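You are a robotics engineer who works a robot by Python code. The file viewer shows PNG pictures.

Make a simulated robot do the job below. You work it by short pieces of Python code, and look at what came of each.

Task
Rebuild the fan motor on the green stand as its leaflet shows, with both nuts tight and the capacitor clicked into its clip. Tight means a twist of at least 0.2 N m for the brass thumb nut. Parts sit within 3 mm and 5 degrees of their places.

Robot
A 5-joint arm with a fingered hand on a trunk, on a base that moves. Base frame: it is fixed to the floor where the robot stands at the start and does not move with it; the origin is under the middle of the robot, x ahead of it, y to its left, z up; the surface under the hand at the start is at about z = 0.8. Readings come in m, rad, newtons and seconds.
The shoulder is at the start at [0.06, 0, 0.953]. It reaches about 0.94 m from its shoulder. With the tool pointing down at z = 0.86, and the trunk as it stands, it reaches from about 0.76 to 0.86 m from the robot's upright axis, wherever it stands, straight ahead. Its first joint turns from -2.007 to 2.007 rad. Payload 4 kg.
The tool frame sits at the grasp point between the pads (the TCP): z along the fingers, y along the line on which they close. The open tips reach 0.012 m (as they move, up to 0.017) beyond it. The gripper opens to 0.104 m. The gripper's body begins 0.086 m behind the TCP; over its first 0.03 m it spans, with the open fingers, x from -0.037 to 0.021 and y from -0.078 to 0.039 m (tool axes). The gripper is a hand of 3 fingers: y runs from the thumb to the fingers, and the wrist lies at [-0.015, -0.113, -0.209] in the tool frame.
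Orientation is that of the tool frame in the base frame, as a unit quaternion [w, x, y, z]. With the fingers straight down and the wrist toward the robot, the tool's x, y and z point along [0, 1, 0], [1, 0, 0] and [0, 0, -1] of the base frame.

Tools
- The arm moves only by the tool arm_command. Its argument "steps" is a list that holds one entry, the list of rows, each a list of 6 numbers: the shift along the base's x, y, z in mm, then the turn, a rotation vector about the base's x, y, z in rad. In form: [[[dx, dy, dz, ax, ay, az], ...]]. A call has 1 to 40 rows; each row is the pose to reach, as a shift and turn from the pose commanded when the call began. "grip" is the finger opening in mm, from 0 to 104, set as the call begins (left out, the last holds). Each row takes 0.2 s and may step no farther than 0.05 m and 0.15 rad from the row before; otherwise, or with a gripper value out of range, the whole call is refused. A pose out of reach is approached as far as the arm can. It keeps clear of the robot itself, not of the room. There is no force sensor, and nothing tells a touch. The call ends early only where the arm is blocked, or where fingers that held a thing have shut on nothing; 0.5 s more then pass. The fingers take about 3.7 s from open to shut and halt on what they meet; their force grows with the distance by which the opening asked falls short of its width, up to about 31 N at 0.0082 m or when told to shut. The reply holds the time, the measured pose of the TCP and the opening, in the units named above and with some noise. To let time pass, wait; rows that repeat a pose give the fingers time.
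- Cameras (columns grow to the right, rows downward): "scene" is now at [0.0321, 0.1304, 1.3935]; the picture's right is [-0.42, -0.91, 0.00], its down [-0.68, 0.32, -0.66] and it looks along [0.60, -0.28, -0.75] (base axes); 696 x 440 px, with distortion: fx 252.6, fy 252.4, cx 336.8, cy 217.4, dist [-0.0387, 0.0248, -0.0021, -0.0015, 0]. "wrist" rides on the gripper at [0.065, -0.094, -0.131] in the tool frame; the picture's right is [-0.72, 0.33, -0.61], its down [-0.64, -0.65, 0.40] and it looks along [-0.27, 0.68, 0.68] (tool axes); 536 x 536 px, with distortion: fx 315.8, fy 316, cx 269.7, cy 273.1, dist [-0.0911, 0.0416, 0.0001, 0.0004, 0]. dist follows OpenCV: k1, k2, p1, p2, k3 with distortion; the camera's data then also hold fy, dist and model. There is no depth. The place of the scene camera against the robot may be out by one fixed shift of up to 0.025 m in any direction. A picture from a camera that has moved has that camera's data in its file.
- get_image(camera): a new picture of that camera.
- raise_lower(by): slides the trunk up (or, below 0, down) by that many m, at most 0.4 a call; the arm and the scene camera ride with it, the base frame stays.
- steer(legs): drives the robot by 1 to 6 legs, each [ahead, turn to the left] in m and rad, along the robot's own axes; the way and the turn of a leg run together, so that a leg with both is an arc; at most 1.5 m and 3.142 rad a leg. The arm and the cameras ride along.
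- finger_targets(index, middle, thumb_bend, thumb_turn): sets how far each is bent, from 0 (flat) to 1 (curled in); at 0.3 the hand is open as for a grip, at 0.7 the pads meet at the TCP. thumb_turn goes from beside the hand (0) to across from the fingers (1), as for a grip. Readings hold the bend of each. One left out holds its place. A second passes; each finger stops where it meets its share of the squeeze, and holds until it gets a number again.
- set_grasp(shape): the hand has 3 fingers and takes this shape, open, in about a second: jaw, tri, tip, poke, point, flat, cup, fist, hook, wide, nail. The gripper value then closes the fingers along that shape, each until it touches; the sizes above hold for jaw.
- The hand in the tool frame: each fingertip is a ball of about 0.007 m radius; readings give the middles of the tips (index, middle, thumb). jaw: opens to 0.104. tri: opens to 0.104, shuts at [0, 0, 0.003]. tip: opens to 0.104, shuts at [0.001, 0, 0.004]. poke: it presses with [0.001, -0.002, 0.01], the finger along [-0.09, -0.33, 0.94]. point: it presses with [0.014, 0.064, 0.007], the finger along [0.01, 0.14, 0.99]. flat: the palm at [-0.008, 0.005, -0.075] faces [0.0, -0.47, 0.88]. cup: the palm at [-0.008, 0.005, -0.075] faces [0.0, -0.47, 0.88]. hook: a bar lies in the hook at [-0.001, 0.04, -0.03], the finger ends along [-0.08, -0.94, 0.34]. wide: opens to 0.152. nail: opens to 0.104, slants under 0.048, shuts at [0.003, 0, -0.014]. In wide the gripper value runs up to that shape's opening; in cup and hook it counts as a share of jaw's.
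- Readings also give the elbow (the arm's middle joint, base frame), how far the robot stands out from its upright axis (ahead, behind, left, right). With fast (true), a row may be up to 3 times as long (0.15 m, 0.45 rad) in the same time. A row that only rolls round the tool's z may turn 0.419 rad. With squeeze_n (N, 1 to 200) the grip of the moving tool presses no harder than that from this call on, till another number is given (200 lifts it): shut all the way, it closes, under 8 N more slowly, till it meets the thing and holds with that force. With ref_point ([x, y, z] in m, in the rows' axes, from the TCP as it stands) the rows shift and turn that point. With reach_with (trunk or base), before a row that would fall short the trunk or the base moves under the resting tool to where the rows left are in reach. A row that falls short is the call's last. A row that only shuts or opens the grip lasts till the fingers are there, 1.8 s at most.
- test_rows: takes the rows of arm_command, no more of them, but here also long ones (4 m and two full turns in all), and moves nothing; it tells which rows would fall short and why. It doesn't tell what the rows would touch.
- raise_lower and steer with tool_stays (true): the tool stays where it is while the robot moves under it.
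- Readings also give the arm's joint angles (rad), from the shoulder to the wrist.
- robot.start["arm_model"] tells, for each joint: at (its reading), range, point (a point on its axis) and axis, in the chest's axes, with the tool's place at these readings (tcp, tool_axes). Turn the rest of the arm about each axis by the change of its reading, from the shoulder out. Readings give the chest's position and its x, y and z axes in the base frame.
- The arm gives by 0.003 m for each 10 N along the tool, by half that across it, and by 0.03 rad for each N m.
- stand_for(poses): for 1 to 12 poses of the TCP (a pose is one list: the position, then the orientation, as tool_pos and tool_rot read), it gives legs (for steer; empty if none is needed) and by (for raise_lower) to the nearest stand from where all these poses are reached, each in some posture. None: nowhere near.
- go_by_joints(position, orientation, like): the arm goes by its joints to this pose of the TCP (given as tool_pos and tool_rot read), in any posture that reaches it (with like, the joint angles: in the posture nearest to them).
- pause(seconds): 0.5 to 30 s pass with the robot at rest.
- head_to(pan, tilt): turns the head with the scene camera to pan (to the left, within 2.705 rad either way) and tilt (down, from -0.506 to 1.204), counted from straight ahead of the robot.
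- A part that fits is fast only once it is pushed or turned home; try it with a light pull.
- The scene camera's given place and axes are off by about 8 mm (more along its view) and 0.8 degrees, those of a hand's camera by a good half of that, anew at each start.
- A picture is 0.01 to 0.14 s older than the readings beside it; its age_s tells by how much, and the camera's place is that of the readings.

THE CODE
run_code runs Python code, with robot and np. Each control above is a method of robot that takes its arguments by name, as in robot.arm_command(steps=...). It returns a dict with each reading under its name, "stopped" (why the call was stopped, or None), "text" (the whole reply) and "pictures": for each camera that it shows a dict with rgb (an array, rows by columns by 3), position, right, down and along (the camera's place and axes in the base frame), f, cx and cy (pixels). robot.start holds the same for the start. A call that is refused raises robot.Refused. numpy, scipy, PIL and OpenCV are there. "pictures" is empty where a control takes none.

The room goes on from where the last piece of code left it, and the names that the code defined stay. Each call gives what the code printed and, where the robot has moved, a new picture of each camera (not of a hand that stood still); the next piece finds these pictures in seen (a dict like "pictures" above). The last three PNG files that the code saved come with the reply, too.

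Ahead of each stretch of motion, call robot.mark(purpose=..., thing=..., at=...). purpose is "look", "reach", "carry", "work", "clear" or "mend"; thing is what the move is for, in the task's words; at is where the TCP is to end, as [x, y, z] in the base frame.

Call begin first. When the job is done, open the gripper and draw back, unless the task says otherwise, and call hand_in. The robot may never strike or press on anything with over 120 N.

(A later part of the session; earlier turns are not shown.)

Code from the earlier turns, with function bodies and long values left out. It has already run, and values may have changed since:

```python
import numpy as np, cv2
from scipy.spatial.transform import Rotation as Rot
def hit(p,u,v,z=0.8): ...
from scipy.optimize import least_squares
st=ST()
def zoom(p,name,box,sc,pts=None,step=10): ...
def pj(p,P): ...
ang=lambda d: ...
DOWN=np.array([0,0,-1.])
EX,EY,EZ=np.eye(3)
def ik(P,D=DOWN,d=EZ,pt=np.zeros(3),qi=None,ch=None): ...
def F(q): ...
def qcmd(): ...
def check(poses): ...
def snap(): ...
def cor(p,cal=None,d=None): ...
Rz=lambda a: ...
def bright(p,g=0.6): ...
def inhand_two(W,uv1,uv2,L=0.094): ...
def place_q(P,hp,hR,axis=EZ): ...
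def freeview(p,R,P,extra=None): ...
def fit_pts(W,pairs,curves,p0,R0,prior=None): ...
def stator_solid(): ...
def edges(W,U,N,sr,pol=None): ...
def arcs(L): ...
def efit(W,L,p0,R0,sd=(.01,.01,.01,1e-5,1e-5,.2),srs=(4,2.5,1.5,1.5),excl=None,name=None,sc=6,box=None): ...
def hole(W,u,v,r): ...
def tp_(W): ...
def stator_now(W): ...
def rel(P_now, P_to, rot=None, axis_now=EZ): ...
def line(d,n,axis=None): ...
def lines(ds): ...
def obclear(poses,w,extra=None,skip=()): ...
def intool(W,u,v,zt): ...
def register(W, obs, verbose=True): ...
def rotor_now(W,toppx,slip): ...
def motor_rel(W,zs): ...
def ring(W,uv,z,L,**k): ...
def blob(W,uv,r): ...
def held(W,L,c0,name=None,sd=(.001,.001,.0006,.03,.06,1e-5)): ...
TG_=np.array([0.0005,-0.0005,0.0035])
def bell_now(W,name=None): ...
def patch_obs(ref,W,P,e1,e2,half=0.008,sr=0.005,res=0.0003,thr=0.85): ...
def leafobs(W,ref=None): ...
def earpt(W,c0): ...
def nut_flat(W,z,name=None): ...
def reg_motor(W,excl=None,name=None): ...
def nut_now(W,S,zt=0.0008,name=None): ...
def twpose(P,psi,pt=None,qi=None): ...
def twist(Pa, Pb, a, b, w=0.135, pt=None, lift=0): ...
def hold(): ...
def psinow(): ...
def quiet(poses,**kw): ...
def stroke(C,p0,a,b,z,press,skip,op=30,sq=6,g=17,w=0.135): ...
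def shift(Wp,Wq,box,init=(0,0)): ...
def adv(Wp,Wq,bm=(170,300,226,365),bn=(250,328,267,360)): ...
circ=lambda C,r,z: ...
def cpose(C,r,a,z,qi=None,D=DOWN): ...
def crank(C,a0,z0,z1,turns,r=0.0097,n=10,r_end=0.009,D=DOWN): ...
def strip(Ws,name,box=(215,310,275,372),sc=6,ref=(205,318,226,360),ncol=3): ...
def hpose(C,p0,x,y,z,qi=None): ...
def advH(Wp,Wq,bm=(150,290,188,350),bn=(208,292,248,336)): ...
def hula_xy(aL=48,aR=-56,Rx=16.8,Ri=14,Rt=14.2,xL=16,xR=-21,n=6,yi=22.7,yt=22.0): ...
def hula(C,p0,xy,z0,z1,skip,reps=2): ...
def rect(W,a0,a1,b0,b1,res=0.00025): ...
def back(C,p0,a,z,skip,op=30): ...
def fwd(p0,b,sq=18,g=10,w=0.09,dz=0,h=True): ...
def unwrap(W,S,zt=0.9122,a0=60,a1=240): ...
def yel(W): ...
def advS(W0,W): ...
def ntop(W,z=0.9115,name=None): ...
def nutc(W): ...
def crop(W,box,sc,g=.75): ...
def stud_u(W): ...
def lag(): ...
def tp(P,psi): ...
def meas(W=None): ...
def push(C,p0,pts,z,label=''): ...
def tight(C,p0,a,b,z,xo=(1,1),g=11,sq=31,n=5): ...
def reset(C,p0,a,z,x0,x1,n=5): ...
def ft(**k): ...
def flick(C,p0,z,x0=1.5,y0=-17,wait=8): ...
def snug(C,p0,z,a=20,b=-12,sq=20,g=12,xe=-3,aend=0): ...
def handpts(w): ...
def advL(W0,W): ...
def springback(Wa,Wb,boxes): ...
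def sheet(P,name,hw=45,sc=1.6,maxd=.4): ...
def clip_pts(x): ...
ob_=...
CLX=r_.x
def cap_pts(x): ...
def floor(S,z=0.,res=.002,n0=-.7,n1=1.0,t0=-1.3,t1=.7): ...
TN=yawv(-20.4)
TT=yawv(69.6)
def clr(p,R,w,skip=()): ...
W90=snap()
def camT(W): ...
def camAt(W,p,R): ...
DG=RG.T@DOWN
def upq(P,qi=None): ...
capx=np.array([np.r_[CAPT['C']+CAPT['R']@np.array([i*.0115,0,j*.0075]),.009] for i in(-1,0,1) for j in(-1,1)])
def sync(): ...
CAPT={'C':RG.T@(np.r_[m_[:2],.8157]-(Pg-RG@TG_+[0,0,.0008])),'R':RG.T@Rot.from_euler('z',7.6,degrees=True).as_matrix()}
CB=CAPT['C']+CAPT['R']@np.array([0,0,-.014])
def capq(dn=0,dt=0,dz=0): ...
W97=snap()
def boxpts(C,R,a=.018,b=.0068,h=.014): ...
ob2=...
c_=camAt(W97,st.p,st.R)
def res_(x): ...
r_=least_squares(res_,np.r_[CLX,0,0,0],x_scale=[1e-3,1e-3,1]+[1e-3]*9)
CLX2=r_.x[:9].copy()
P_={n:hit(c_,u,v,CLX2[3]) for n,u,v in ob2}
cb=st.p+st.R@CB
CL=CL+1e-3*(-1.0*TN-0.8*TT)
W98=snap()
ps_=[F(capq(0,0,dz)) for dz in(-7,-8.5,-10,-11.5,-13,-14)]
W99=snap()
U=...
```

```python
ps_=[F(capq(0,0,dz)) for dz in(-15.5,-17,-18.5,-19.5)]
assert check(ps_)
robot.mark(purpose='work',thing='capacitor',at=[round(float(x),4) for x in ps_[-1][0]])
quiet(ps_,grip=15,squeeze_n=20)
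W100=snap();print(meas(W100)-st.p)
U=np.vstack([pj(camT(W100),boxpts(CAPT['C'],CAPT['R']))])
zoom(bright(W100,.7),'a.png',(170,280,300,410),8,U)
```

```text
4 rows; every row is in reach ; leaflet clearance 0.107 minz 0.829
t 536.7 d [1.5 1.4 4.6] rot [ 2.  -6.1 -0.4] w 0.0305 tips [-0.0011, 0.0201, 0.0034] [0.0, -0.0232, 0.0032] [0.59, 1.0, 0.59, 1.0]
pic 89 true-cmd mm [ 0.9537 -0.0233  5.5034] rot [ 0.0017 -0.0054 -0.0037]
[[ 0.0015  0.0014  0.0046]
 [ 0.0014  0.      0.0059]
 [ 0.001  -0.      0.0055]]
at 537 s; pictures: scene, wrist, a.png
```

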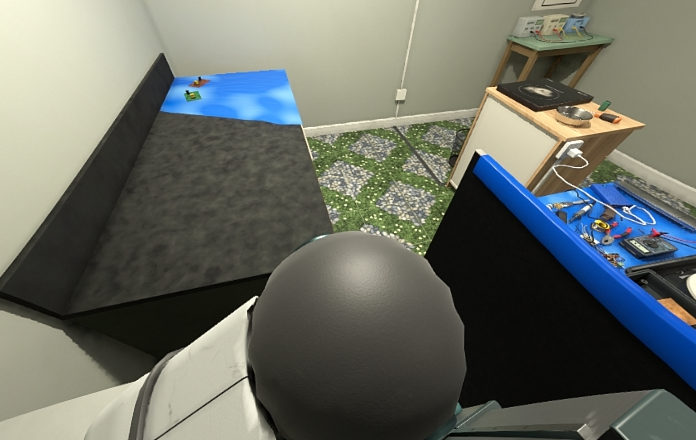

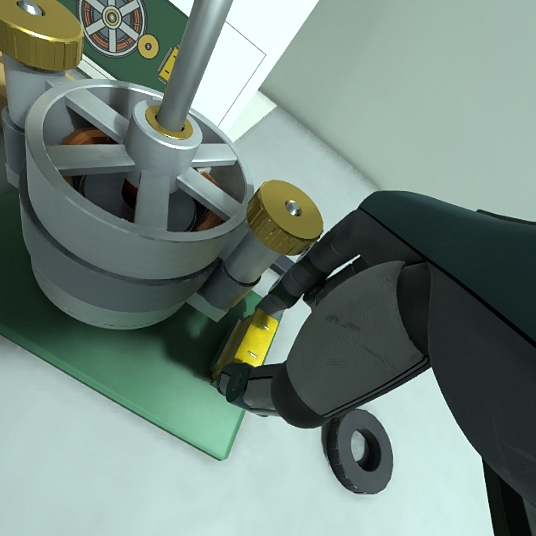

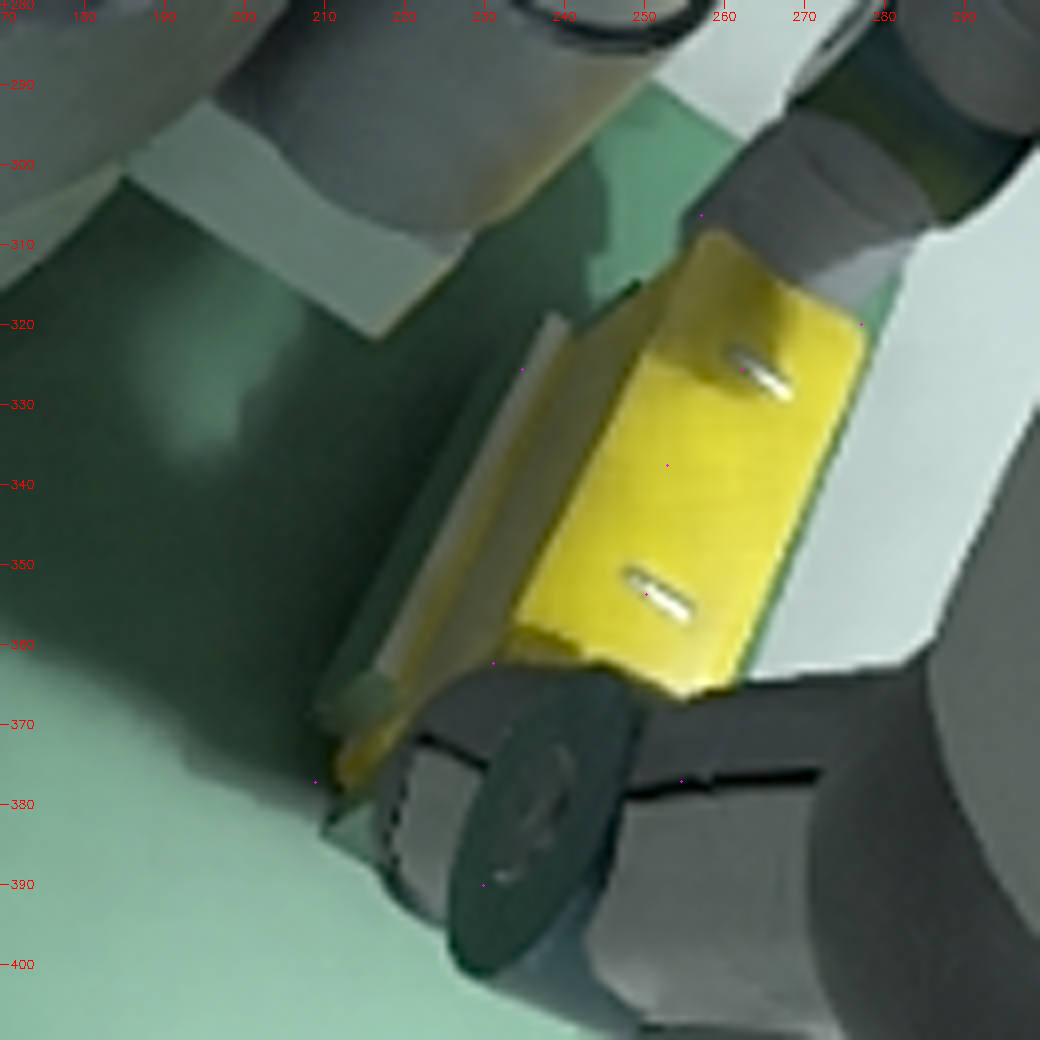

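```python
def gray(W): return cv2.cvtColor(bright(W,.6)['rgb'],cv2.COLOR_RGB2GRAY)
def track(Wa_,Wb_,U,win=11,guess=None):
    U=np.array(U,'f').reshape(-1,1,2);V=(U.copy() if guess is None else np.array(guess,'f').reshape(-1,1,2))
    V,ok,e=cv2.calcOpticalFlowPyrLK(gray(Wa_),gray(Wb_),U,V,winSize=(win,win),maxLevel=1,flags=cv2.OPTFLOW_USE_INITIAL_FLOW,criteria=(3,60,.002));return V.reshape(-1,2)
# landmarks in W98 (hand free, at its commanded pose)
p98,R98=F(capq(0,0,-6));c98=camAt(W98,p98+[0,0,.0003],R98)
LM=[(277,224,.9122),(30,40,.9122),(208.5,327.5,.8405),(217,460,.806),(232,324.5,.8215),(347,433,.808),(179,308.5,.8405)]
LMP=np.array([hit(c98,*l) for l in LM]);print(LMP)
def handpose(W,Wref,Uref,z0):
    g=pj(camAt(W,p98+[0,0,z0],R98),LMP);V=track(Wref,W,Uref,13,g)
    f=lambda x:np.r_[(pj(camAt(W,p98+x[:3],Rot.from_rotvec(x[3:]).as_matrix()@R98),LMP)-V).ravel()/.3,x[3:]/.01]
    r=least_squares(f,[0,0,z0,0,0,0],x_scale=1e-3,loss='soft_l1');print('hand mm',np.round(r.x*1e3,2),np.round(r.fun[:-3]*.3,1));return p98+r.x[:3],Rot.from_rotvec(r.x[3:]).as_matrix()@R98,V
U98=np.array(LM)[:,:2];T98=np.array([[262.4,326],[250.4,353.8]])
p99,R99,U99=handpose(W99,W98,U98,-.004);p100,R100,U100=handpose(W100,W99,U99,-.008)
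T99=track(W98,W99,T98,13);T100=track(W99,W100,T99,13);print(T99,T100)
def termz(W,p,R,T):
    # height of terminals assuming the capacitor is centred in the clip
    c=camAt(W,p,R);o=[]
    for s,(u,v) in zip((1,-1),T):
        r=least_squares(lambda z:pj(c,np.r_[(CL+s*.009*TN)[:2],z[0]])[0]-[u,v],[.84]);o.append((round(r.x[0],4),np.round(r.fun,1)))
    return o
print(termz(W98,p98+[0,0,.0003],R98,T98));print(termz(W99,p99,R99,T99));print(termz(W100,p100,R100,T100))
```

```text
[[ 0.3145 -0.3488  0.9122]
 [ 0.3457 -0.2634  0.9122]
 [ 0.3073 -0.3543  0.8405]
 [ 0.2533 -0.3795  0.806 ]
 [ 0.3223 -0.3745  0.8215]
 [ 0.2738 -0.4686  0.808 ]
 [ 0.3129 -0.3383  0.8405]]
hand mm [ 0.15  0.27 -4.63  0.07 -3.54  1.25] [-0.1  0.2  0.1 -0.1 -0.1 -0.2  0.2  0.1  0.1 -0.3  0.1 -0.1 -0.2  0.3]
hand mm [ 0.3   0.5  -8.64  1.07 -1.77  2.28] [-0.4  0.2  0.2 -0.2 -0.  -0.   0.1  0.   0.1  0.   0.3 -0.3 -0.4  0.6]
[[264.3868 326.5896]
 [250.4638 353.4054]] [[265.1386 327.1476]
 [252.0737 354.2239]]
[(np.float64(0.8441), array([-0.1, -0.2])), (np.float64(0.8445), array([-0.1, -0.1]))]
[(np.float64(0.8402), array([-0.8, -1.1])), (np.float64(0.8396), array([0.4, 0.6]))]
[(np.float64(0.8363), array([-1. , -1.4])), (np.float64(0.8363), array([-0.1, -0.2]))]
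at 537 s; pictures: none, as the robot has not moved
```

```python
ps_=[F(capq(0,0,dz)) for dz in(-18,-15.5,-13.5,-12.5,-12.5)]
assert check(ps_)
robot.mark(purpose='work',thing='capacitor',at=[round(float(x),4) for x in ps_[-1][0]])
quiet(ps_,squeeze_n=10)
W101=snap();print(meas(W101)-st.p)
p101,R101,U101=handpose(W101,W100,U100,-.0075);T101=track(W100,W101,T100,13);print(T101,termz(W101,p101,R101,T101))
zoom(bright(W101,.7),'a.png',(170,280,300,410),8,U)
```

```text
5 rows; every row is in reach ; leaflet clearance 0.107 minz 0.8305
t 538.1 d [ 0.5 -0.1  1.1] rot [ 0.3  0.1 -2.6] w 0.0304 tips [0.0008, 0.0225, 0.0037] [0.0, -0.0232, 0.0032] [0.58, 1.0, 0.59, 1.0]
pic 90 true-cmd mm [0.1671 1.0058 1.3899] rot [ 0.0016 -0.0023 -0.0043]
[[ 0.0005 -0.0001  0.0011]
 [-0.0007  0.0011 -0.0006]
 [ 0.0002  0.001   0.0014]]
hand mm [-0.14 -0.4  -7.27  0.43  1.09 -0.55] [-0.3  0.1  0.2 -0.2  0.  -0.1  0.1  0.1  0.1 -0.2  0.1 -0.1 -0.3  0.5]
[[262.2886 326.2138]
 [249.3081 353.805 ]] [(np.float64(0.8366), array([-0.7, -0.9])), (np.float64(0.8364), array([-0.1, -0.2]))]
at 538 s; pictures: scene, wrist, a.png
```

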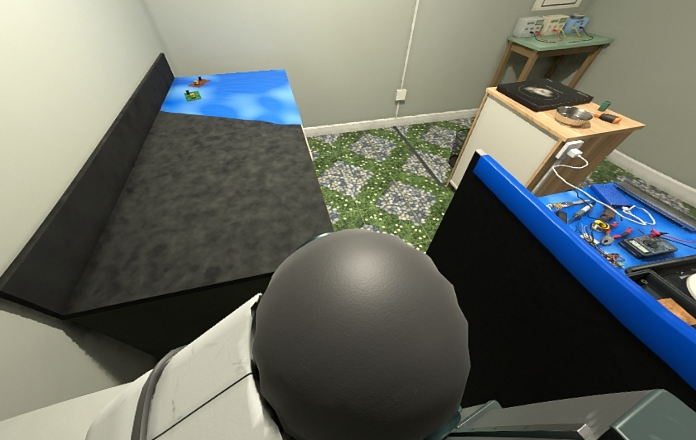

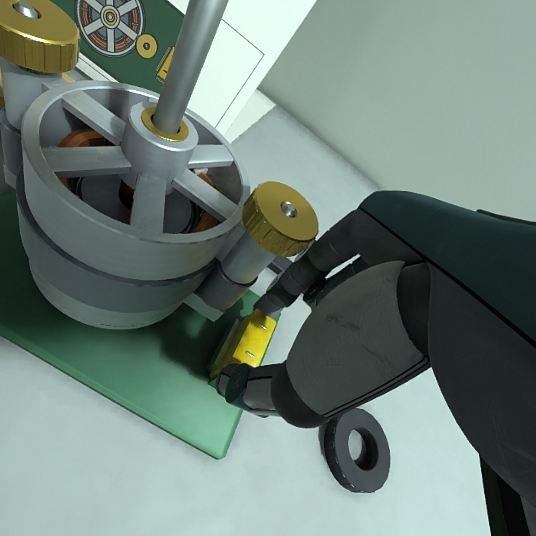

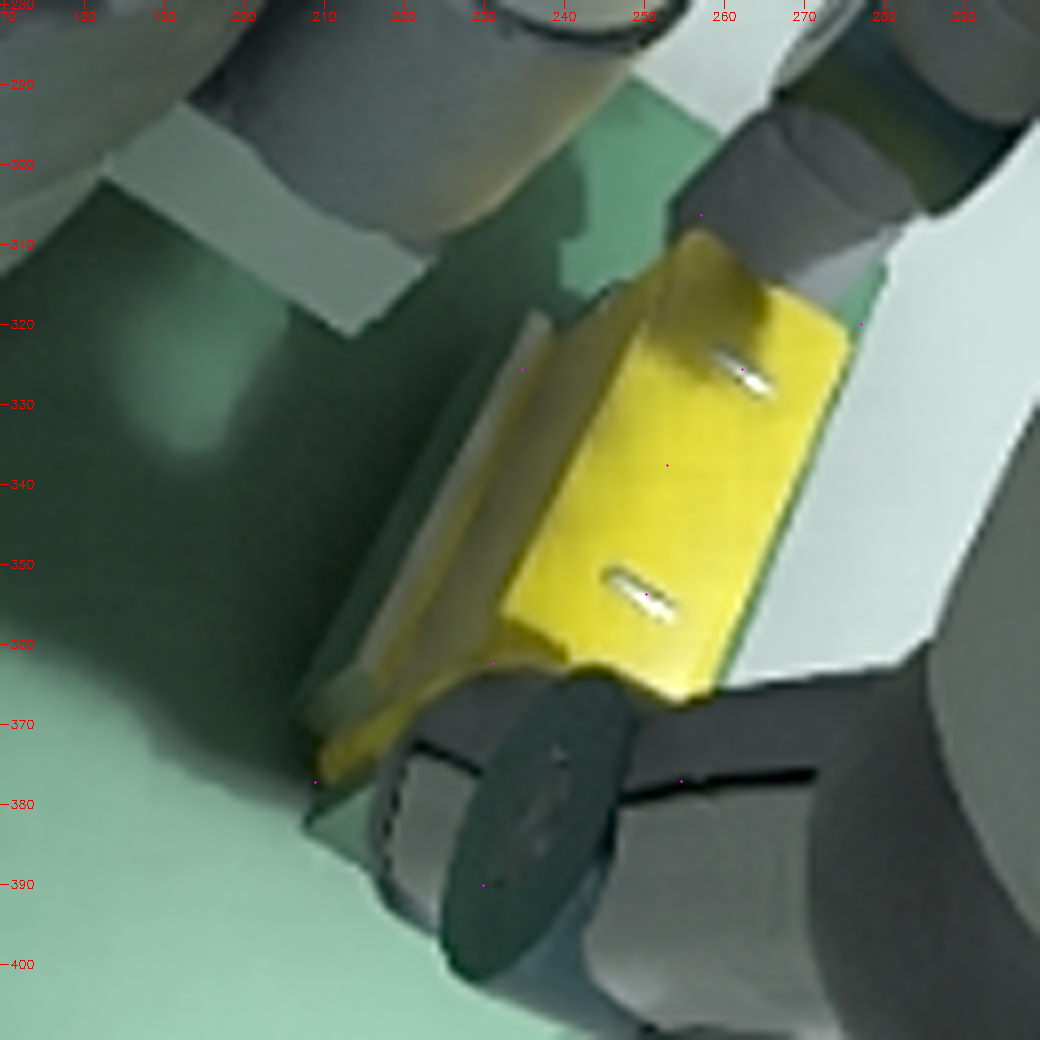

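```python
ps_=[F(capq(0,0,dz)) for dz in(-11.5,-11)]
quiet(ps_)
W102=snap();print(meas(W102)-st.p)
p102,R102,U102=handpose(W102,W101,U101,-.0065);T102=track(W101,W102,T101,13);print(T102,termz(W102,p102,R102,T102))
zoom(bright(W102,.7),'a.png',(170,280,300,410),8,U)
```

```text
t 538.7 d [-0.6 -0.6 -1.3] rot [ 0.3  0.3 -2.9] w 0.0304 tips [0.0008, 0.0225, 0.0037] [0.0, -0.0232, 0.0032] [0.58, 1.0, 0.59, 1.0]
pic 91 true-cmd mm [-0.3669 -0.5699  0.6108] rot [ 0.0013 -0.0009 -0.0024]
[[-0.0006 -0.0006 -0.0013]
 [-0.0009  0.0001 -0.0015]
 [-0.0004 -0.0006  0.0006]]
hand mm [-0.54 -1.16 -6.66 -0.66  1.22 -2.19] [-0.6  0.1  0.2 -0.2  0.2 -0.1  0.2  0.1  0.1 -0.1  0.  -0.1 -0.5  0.3]
[[261.2694 325.9047]
 [248.4496 353.6677]] [(np.float64(0.837), array([-1.1, -1.5])), (np.float64(0.8369), array([-0.7, -1.1]))]
at 539 s; pictures: scene, wrist, a.png
```

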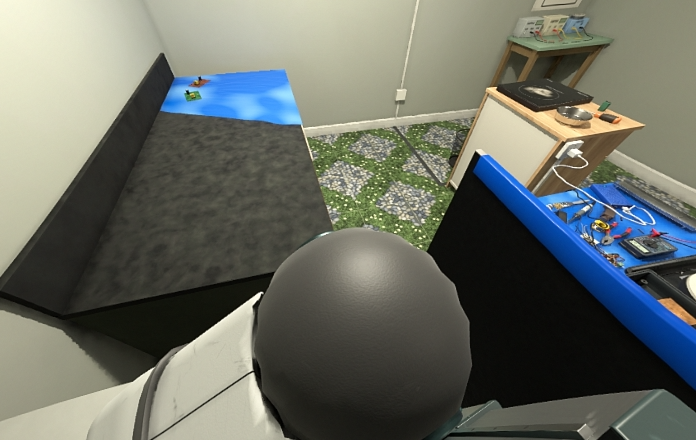

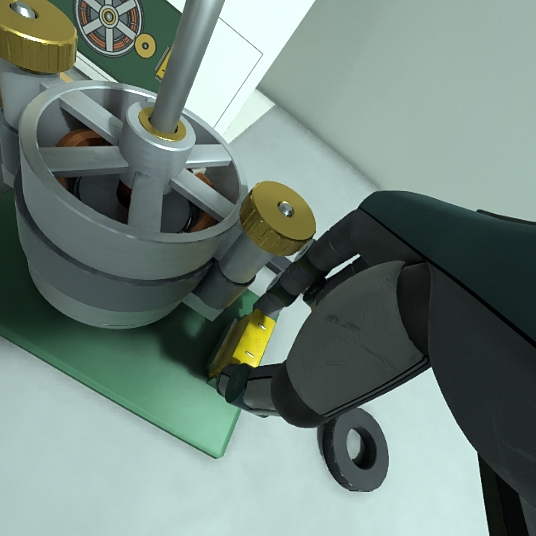

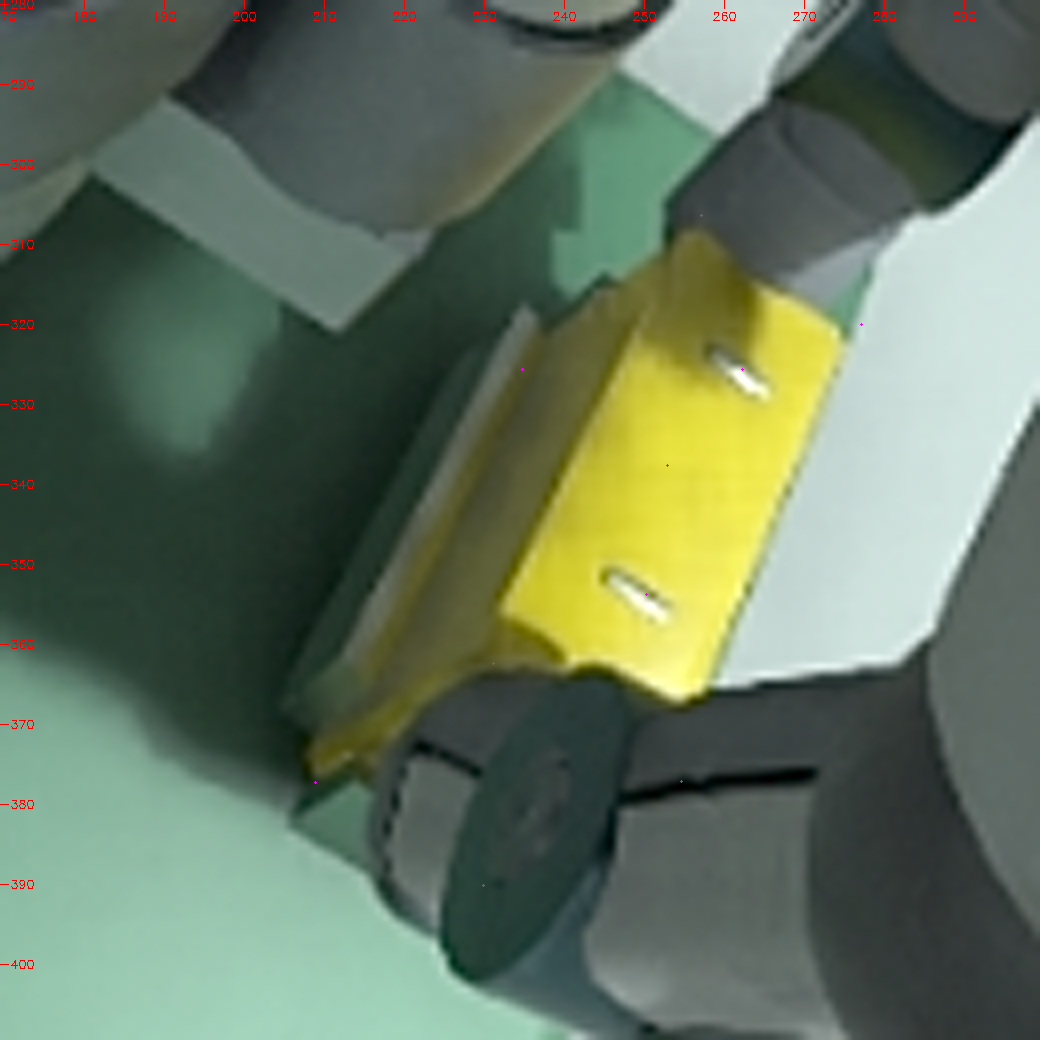

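```python
ps_=[F(capq(0,0,dz)) for dz in(-13,-16,-19,-21.5,-23)]
assert check(ps_)
robot.mark(purpose='work',thing='capacitor',at=[round(float(x),4) for x in F(capq(0,0,-14.3))[0]])
quiet(ps_,squeeze_n=24)
W103=snap();print(meas(W103)-st.p)
p103,R103,U103=handpose(W103,W100,U100,-.0095);T103=track(W100,W103,T100,13);print(T103,termz(W103,p103,R103,T103))
zoom(bright(W103,.7),'a.png',(170,280,300,410),8,U)
```

```text
5 rows; every row is in reach ; leaflet clearance 0.106 minz 0.8255
t 540.2 d [-0.8  6.1  6.4] rot [-0.4 -3.1  6.9] w 0.0192 tips [0.0031, 0.0018, -0.0019] [-0.006, -0.0188, 0.0018] [0.74, 1.0, 0.59, 1.0]
pic 92 true-cmd mm [-0.4703  6.0723  7.7814] rot [ 0.0001 -0.002   0.0076]
[[-0.0008  0.0061  0.0064]
 [-0.0011  0.0065  0.0058]
 [-0.0005  0.0061  0.0078]]
hand mm [  0.17   5.46 -15.67  39.29  85.23  21.74] [  15.9   -0.1   -0.     0.1    0.1    0.2   -0.4   -0.9 -109.7   52.2    6.6   -0.    -0.5   -0.2]
[[282.1333 327.3759]
 [270.3672 354.08  ]] [(np.float64(0.8364), array([-2.2, -3.6])), (np.float64(0.8393), array([-1.2, -2.3]))]
at 540 s; pictures: scene, wrist, a.png
```

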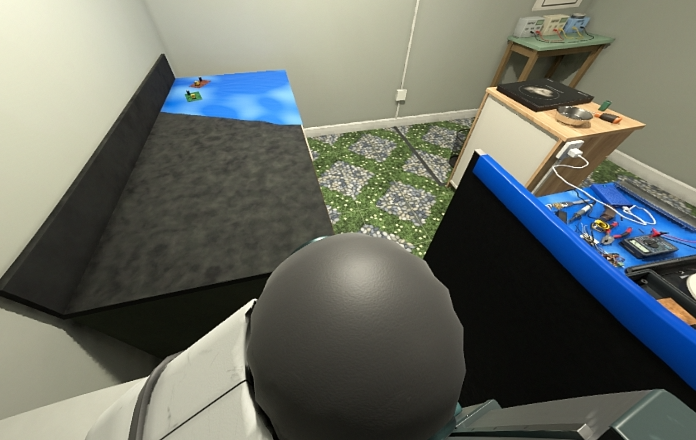

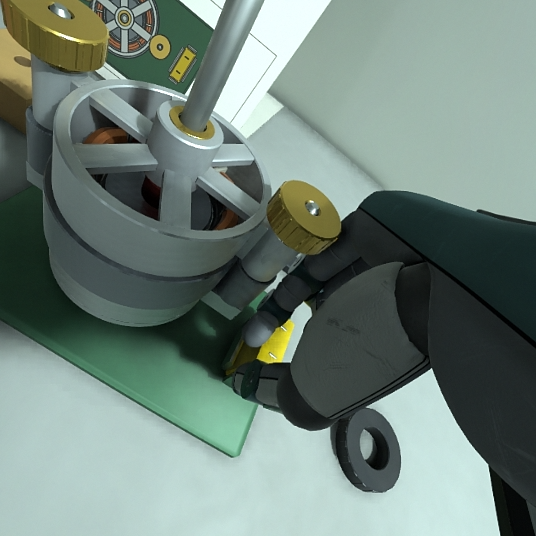

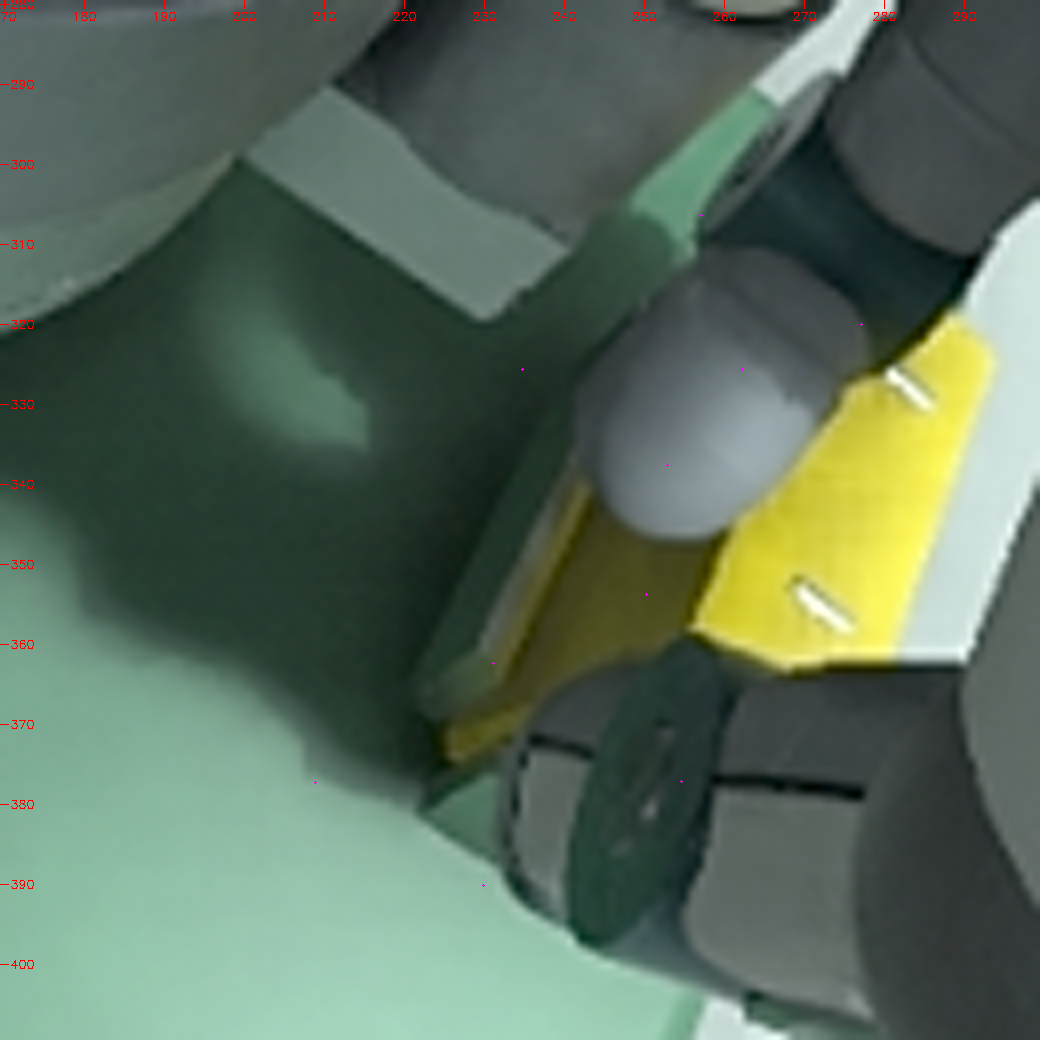

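```python
ps_=[F(capq(dn,dt,dz)) for dn,dt,dz in((-2,3.5,-18),(-2,4.5,-14),(-2,4.5,-11),(-1.5,4,-7),(-1,2.5,-2),(0,.5,4),(0,0,8),(0,0,10))]
obclear(ps_,30);assert check(ps_)
robot.mark(purpose='mend',thing='capacitor',at=[round(float(x),4) for x in ps_[-1][0]])
quiet(ps_,grip=44,squeeze_n=8)
W104=snap();print(meas(W104)-st.p)
SEAT=boxpts(np.r_[CL[:2],.8218],Rot.from_euler('z',-20.4,degrees=True).as_matrix())
p104,R104=st.p.copy(),st.R.copy()
U=pj(camAt(W104,st.p,st.R),np.vstack([np.array(list(clip_pts(CLX2).values())),SEAT]))
zoom(bright(W104,.7),'a.png',(160,290,290,420),8,U)
```

```text
obstacle clearance (0.0114, 'nR', 0)
8 rows; every row is in reach ; leaflet clearance 0.106 minz 0.8305
t 542.2 d [ 1.7 -0.3 -0.5] rot [3.6 2.6 3. ] w 0.0458 tips [-0.0006, 0.0289, 0.004] [0.0, -0.0309, 0.0027] [0.53, 0.93, 0.52, 1.0]
pic 93 true-cmd mm [-0.1419 -1.3829  0.4746] rot [0.0022 0.     0.0026]
[[ 0.0017 -0.0003 -0.0005]
 [ 0.0007 -0.0007  0.0004]
 [-0.0001 -0.0014  0.0005]]
at 542 s; pictures: scene, wrist, a.png
```

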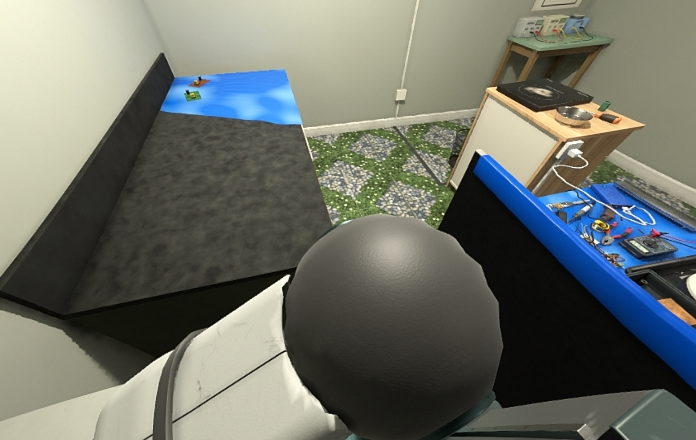

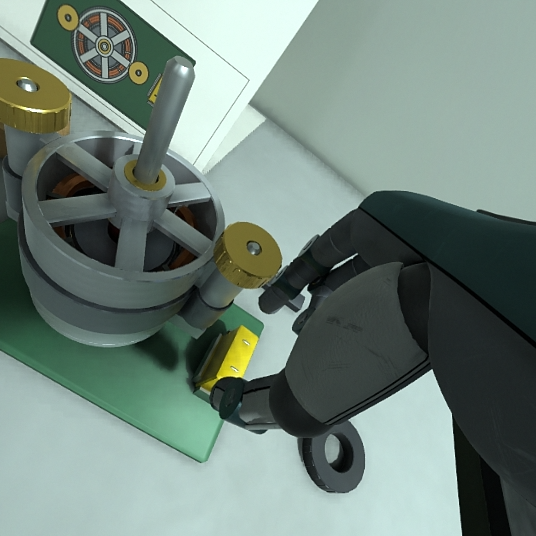

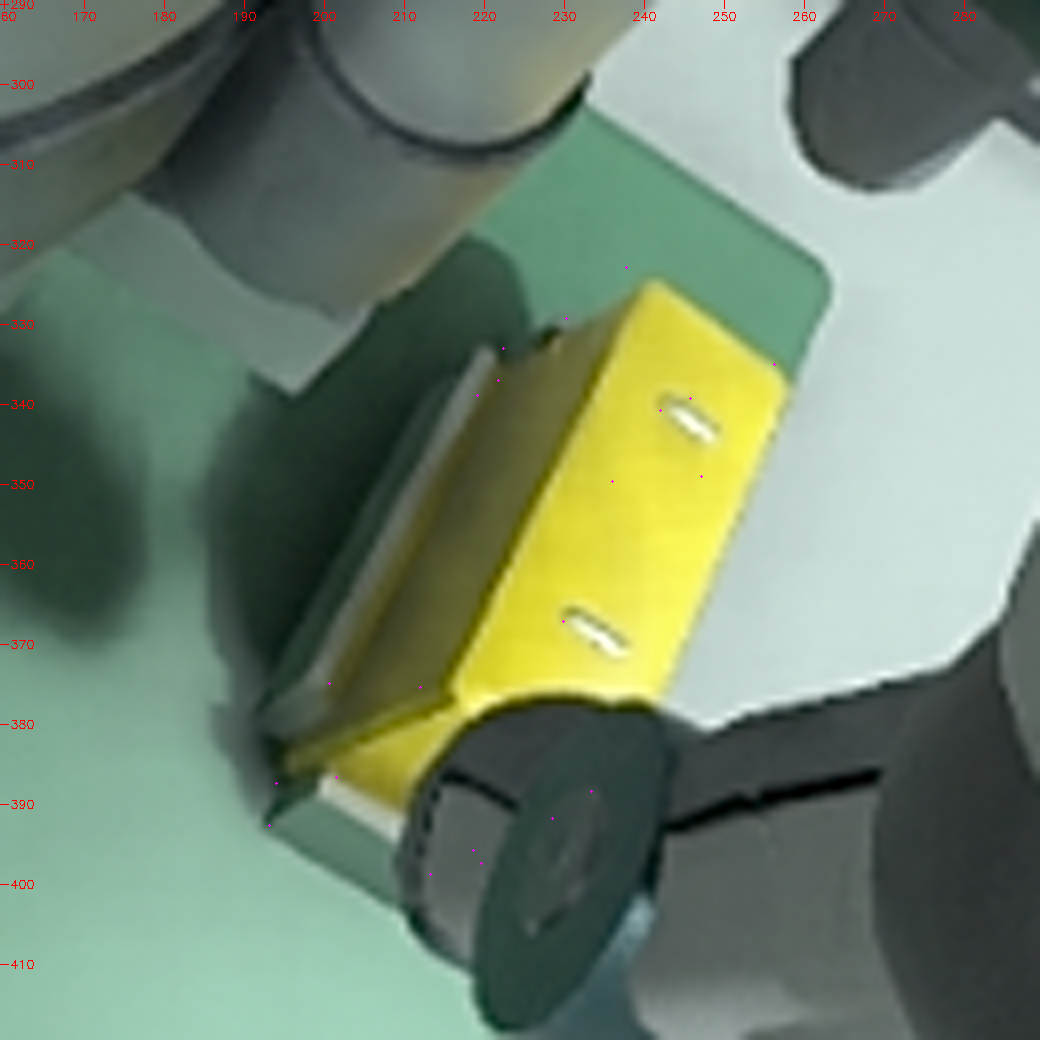

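```python
def segfit(W,c,segs,p0,R0,sd,pts=(),bias=None,srs=(3,2,1.2,1.2),name=None,box=(160,290,290,420)):
    # segs: (A,B) in the body frame; pts: (P,uv,sd)
    P=[];Dv=[];I=[]
    for k,(a,b_) in enumerate(segs):
        a=np.array(a)*1e-3;b_=np.array(b_)*1e-3;n=max(4,int(np.linalg.norm(a-b_)/.0008))
        for s in np.linspace(0,1,n):P.append(a+(b_-a)*s);Dv.append((b_-a)/np.linalg.norm(b_-a));I.append(k)
    P=np.array(P);Dv=np.array(Dv);I=np.array(I);x=np.zeros(6);sd=np.array(sd);bs=np.zeros(len(segs)) if bias is None else np.array(bias)
    pr=lambda x,P:pj(c,p0+x[:3]+np.atleast_2d(P)@(R0@Rot.from_rotvec(x[3:]).as_matrix()).T)
    for sr in srs:
        U=pr(x,P);T=pr(x,P+1e-4*Dv)-U;N=np.stack([T[:,1],-T[:,0]],1);N/=np.linalg.norm(N,axis=1)[:,None]
        E,ok,g=edges(W,U+N*bs[I][:,None],N,sr);E=E-N*bs[I][:,None]
        f=lambda x:np.r_[((pr(x,P)-E)*N).sum(1)[ok]/.5,x/sd,np.ravel([(pr(x,np.array(Q)*1e-3)[0]-uv)/s for Q,uv,s in pts])]
        x=least_squares(f,x,loss='soft_l1',x_scale=np.minimum(sd,.01)).x
    res=((E-pr(x,P))*N).sum(1);md=[round(float(np.median(res[ok&(I==k)])),2) if (ok&(I==k)).any() else 0 for k in range(len(segs))];print('res',md,[int((ok&(I==k)).sum()) for k in range(len(segs))],[np.round(pr(x,np.array(Q)*1e-3)[0]-uv,1).tolist() for Q,uv,s in pts])
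    if name: zoom(bright(W,.7),name,box,8,pr(x,P)+N*bs[I][:,None])
    return p0+x[:3],R0@Rot.from_rotvec(x[3:]).as_matrix(),md
a_,b_,h_=17.6,6.6,13.7
CSEG=[((15,-b_,h_),(-8,-b_,h_)),((a_,-4,h_),(a_,4,h_)),((14,b_,h_),(-14,b_,h_)),((a_,b_,11),(a_,b_,3)),((-a_,b_-.4,10),(-a_,b_-.4,-6))]
CPT=[(9,0,14.4),(-9,0,14.4),(-17.5,6.6,-13.6)]
RC0=Rot.from_euler('z',-20.4,degrees=True).as_matrix()
pa,Ra,BI=segfit(W90,cor(W90),CSEG,np.array([.4986,.1691,.8156]),Rot.from_euler('z',7.4,degrees=True).as_matrix(),[.002,.002,.0005,1e-4,1e-4,.02],pts=[(CPT[0],(240.6,338.8),.25),(CPT[1],(228.8,365.2),.25),(CPT[2],(195,386),.4)],name='b.png');print(pa,ang(Ra[:,0]))
# clip: outer top edge and foot of the left wall, near wall
KSEG=[((13,10.3,0),(-13,10.3,0)),((-21.3,5,0),(-21.3,0,0)),((-21.3,5,-14),(-21.3,-3,-14))]
def cliprel(pc,Rc,pk,Rk): return np.round(Rk.T@(pc-pk)*1e3,2),np.round(np.degrees(Rot.from_matrix(Rk.T@Rc).as_rotvec()),1)
g=pj(camAt(W104,p104,R104),LMP);print(g)
p104m,R104m,U104=handpose(W104,W98,U98,.016)
c_=camAt(W104,p104m,R104m)
pc,Rc,_=segfit(W104,c_,CSEG,CL+[0,0,.001]-.0015*TT,RC0@Rot.from_rotvec([.1,0,0]).as_matrix(),[.003,.003,.002,.2,.05,.1],bias=BI,pts=[(CPT[0],(245.8,341.8),.25),(CPT[1],(233.8,368.4),.25),(CPT[2],(194.3,385.5),.5)],name='a.png')
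print(cliprel(pc,Rc,CL,RC0))
```

```text
res [0.28, 0.06, -0.44, 0.17, 0.18] [28, 10, 35, 10, 20] [[-0.2, 0.3], [-0.6, 1.0], [-1.5, 0.6]]
[0.4965 0.1697 0.8187] 7.3847714504835205
[[254.1126 250.1414]
 [ 29.8945  90.2427]
 [197.3044 338.7931]
 [206.5245 461.6076]
 [220.9806 333.9687]
 [331.6619 434.893 ]
 [169.5527 321.5216]]
hand mm [ 0.45 -0.98 14.78  0.53  3.14 -3.21] [  0.1  -0.1  -0.3   0.2  11.3 -65.9  -0.    0.1  -0.3   0.9  -0.5   0.3   7.5  -6. ]
res [0.05, 0.05, -0.17, 0.07, 0.04] [28, 10, 35, 9, 20] [[-0.6, -0.1], [-0.6, 0.2], [0.5, 1.1]]
(array([-0.68, -0.85,  2.33]), array([4.2, 0.6, 0.3]))
at 542 s; pictures: b.png, a.png
```

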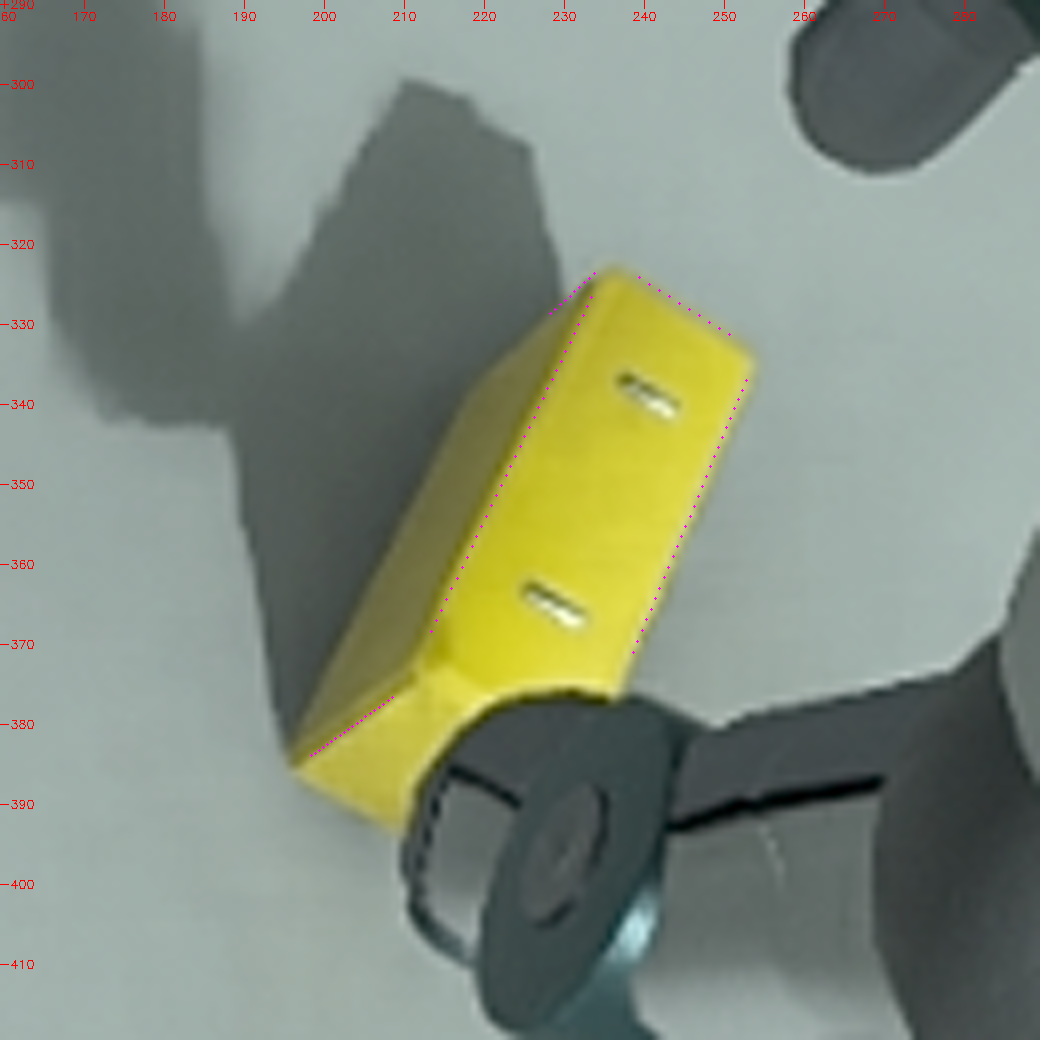

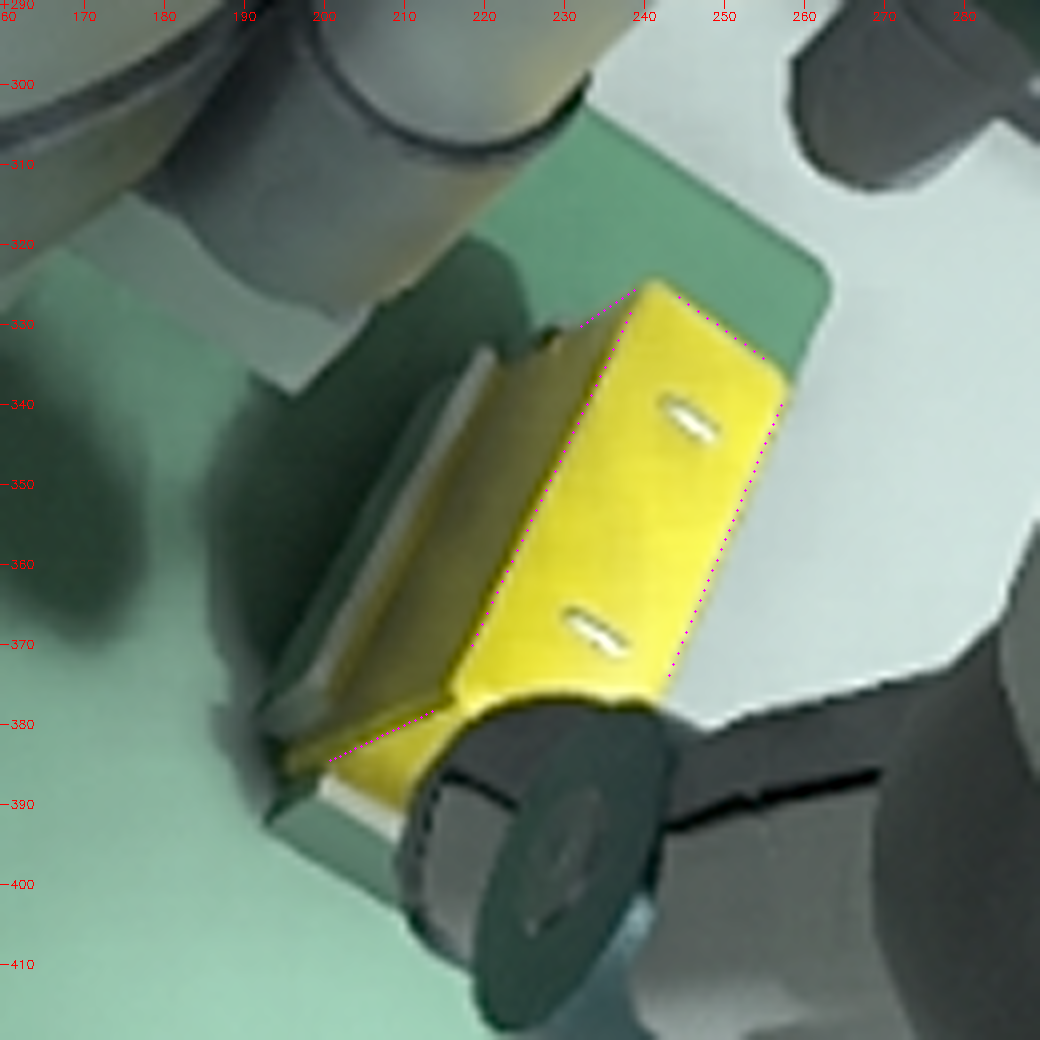

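```python
a_,b_,h_=17.9,6.8,13.7
CSEG=[((15,-b_,h_),(-8,-b_,h_)),((a_,-4,h_),(a_,4,h_)),((14,b_,h_),(-14,b_,h_)),((a_,b_,11),(a_,b_,3)),((-a_,b_-.4,10),(-a_,b_-.4,-6))]
uv90=[(240.6,338.8),(228.8,365.2),(195,386)]
pa,Ra,BI=segfit(W90,cor(W90),CSEG,np.array([.4986,.1691,.8156]),Rot.from_euler('z',7.4,degrees=True).as_matrix(),[.002,.002,.00001,1e-4,1e-4,.02],pts=[(P,uv,.3) for P,uv in zip(CPT,uv90)]);print(pa,ang(Ra[:,0]))
PB=pj(cor(W90),pa+np.array(CPT)*1e-3@Ra.T)-uv90
def clipcam(W,p,R,obs):
    # shift the hand so that the clip's corners match
    cp=clip_pts(CLX2);f=lambda x:np.r_[np.ravel([(pj(camAt(W,p+x,R),cp[n])[0]-KB[n]-[u,v])/.4 for n,u,v in obs]),x/[.003,.003,.0005]]
    r=least_squares(f,np.zeros(3),x_scale=1e-3);print('hand shift',np.round(r.x*1e3,2),np.round(r.fun[:-3]*.4,1));return camAt(W,p+r.x,R)
p97,R97=F(ik(np.array([.3070,-.3786,.8217])+1e-3*(-4*TT+30*EZ),DOWN,DG,CB,qi=qcmd()))
KB={n:pj(camAt(W97,p97,R97),clip_pts(CLX2)[n])[0]-[u,v] for n,u,v in ob2};print(KB)
c_=clipcam(W104,p104-[0,0,.0005],R104,[('LF',220.5,332.8),('NL',200,386.8),('NLb',192.3,392.5),('LN',199.2,374.8)])
pc,Rc,_=segfit(W104,c_,CSEG,CL+[0,0,.0007]-.0015*TT,RC0@Rot.from_rotvec([.1,0,0]).as_matrix(),[.003,.003,.002,.2,.05,.1],bias=BI,pts=[(P,np.array(uv)+e,.3) for P,uv,e in zip(CPT,[(245.8,341.8),(233.8,368.4),(194.3,385.5)],PB)])
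print(cliprel(pc,Rc,CL,RC0),'pinch point',np.round(RC0.T@(pc+Rc@[0,0,.009]-CL)*1e3,2))
print(np.round(RC0.T@(np.r_[CLX2[:2],CLX2[3]]-CL)*1e3,2))
P_,R_=F(capq(0,0,-14));print('TG at seat pose',np.round(RC0.T@(P_+R_@TG_-CL)*1e3,2), 'psi',ang(R_[:,1]))
```

```text
res [0.06, 0.07, -0.44, 0.2, 0.31] [28, 10, 35, 10, 20] [[-0.4, 0.6], [-0.4, 0.8], [-0.7, 0.1]]
[0.4982 0.1691 0.8156] 7.573328412624177
{'LF': array([0.2286, 0.1182]), 'LN': array([ 0.0549, -0.0816]), 'FL': array([0.3107, 0.4609]), 'NL': array([0.0645, 0.0665]), 'NR': array([ 0.0116, -0.4295]), 'RN': array([-0.0524, -0.3125]), 'NLb': array([-0.6724,  0.1642])}
hand shift [ 0.27 -1.06  0.07] [ 0.3 -0.  -0.1 -0.2  0.   0.1 -0.1  0.2]
res [0.04, -0.22, 0.06, 0.29, 0.02] [28, 10, 35, 9, 19] [[-0.3, 0.0], [-0.3, -0.0], [0.4, 0.5]]
(array([-0.48, -0.97,  2.2 ]), array([ 5.6,  0.2, -0.1])) pinch point [-0.46 -1.85 11.16]
[-0.05 -0.05 -0.06]
TG at seat pose [0.24 0.8  9.6 ] psi -20.49134582616138
at 542 s; pictures: none, as the robot has not moved
```

```python
ps_=[F(capq(dn,dt,dz)) for dn,dt,dz in((0,-.8,5),(0,-1.8,-3),(0,-2.1,-10),(0,-2.1,-13.8))]
assert check(ps_)
robot.mark(purpose='mend',thing='capacitor',at=[round(float(x),4) for x in ps_[-1][0]])
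quiet(ps_)
W105=snap();print(meas(W105)-st.p);p105,R105=st.p.copy(),st.R.copy()
U=pj(camAt(W105,st.p,st.R),np.vstack([np.array(list(clip_pts(CLX2).values())),boxpts(pc,Rc)]))
zoom(bright(W105,.7),'a.png',(170,280,300,410),8,U)
```

```text
4 rows; every row is in reach ; leaflet clearance 0.11 minz 0.8347
t 543.4 d [-0.4 -0.1 -0.4] rot [-0.1 -2.4 -1.9] w 0.0458 tips [-0.0006, 0.0289, 0.004] [0.0, -0.0309, 0.0027] [0.53, 0.93, 0.52, 1.0]
pic 94 true-cmd mm [ 1.0085 -0.6033 -0.711 ] rot [ 0.0003  0.0005 -0.0003]
[[-0.0004 -0.0001 -0.0004]
 [-0.     -0.0006 -0.0005]
 [ 0.001  -0.0006 -0.0007]]
at 543 s; pictures: scene, wrist, a.png
```

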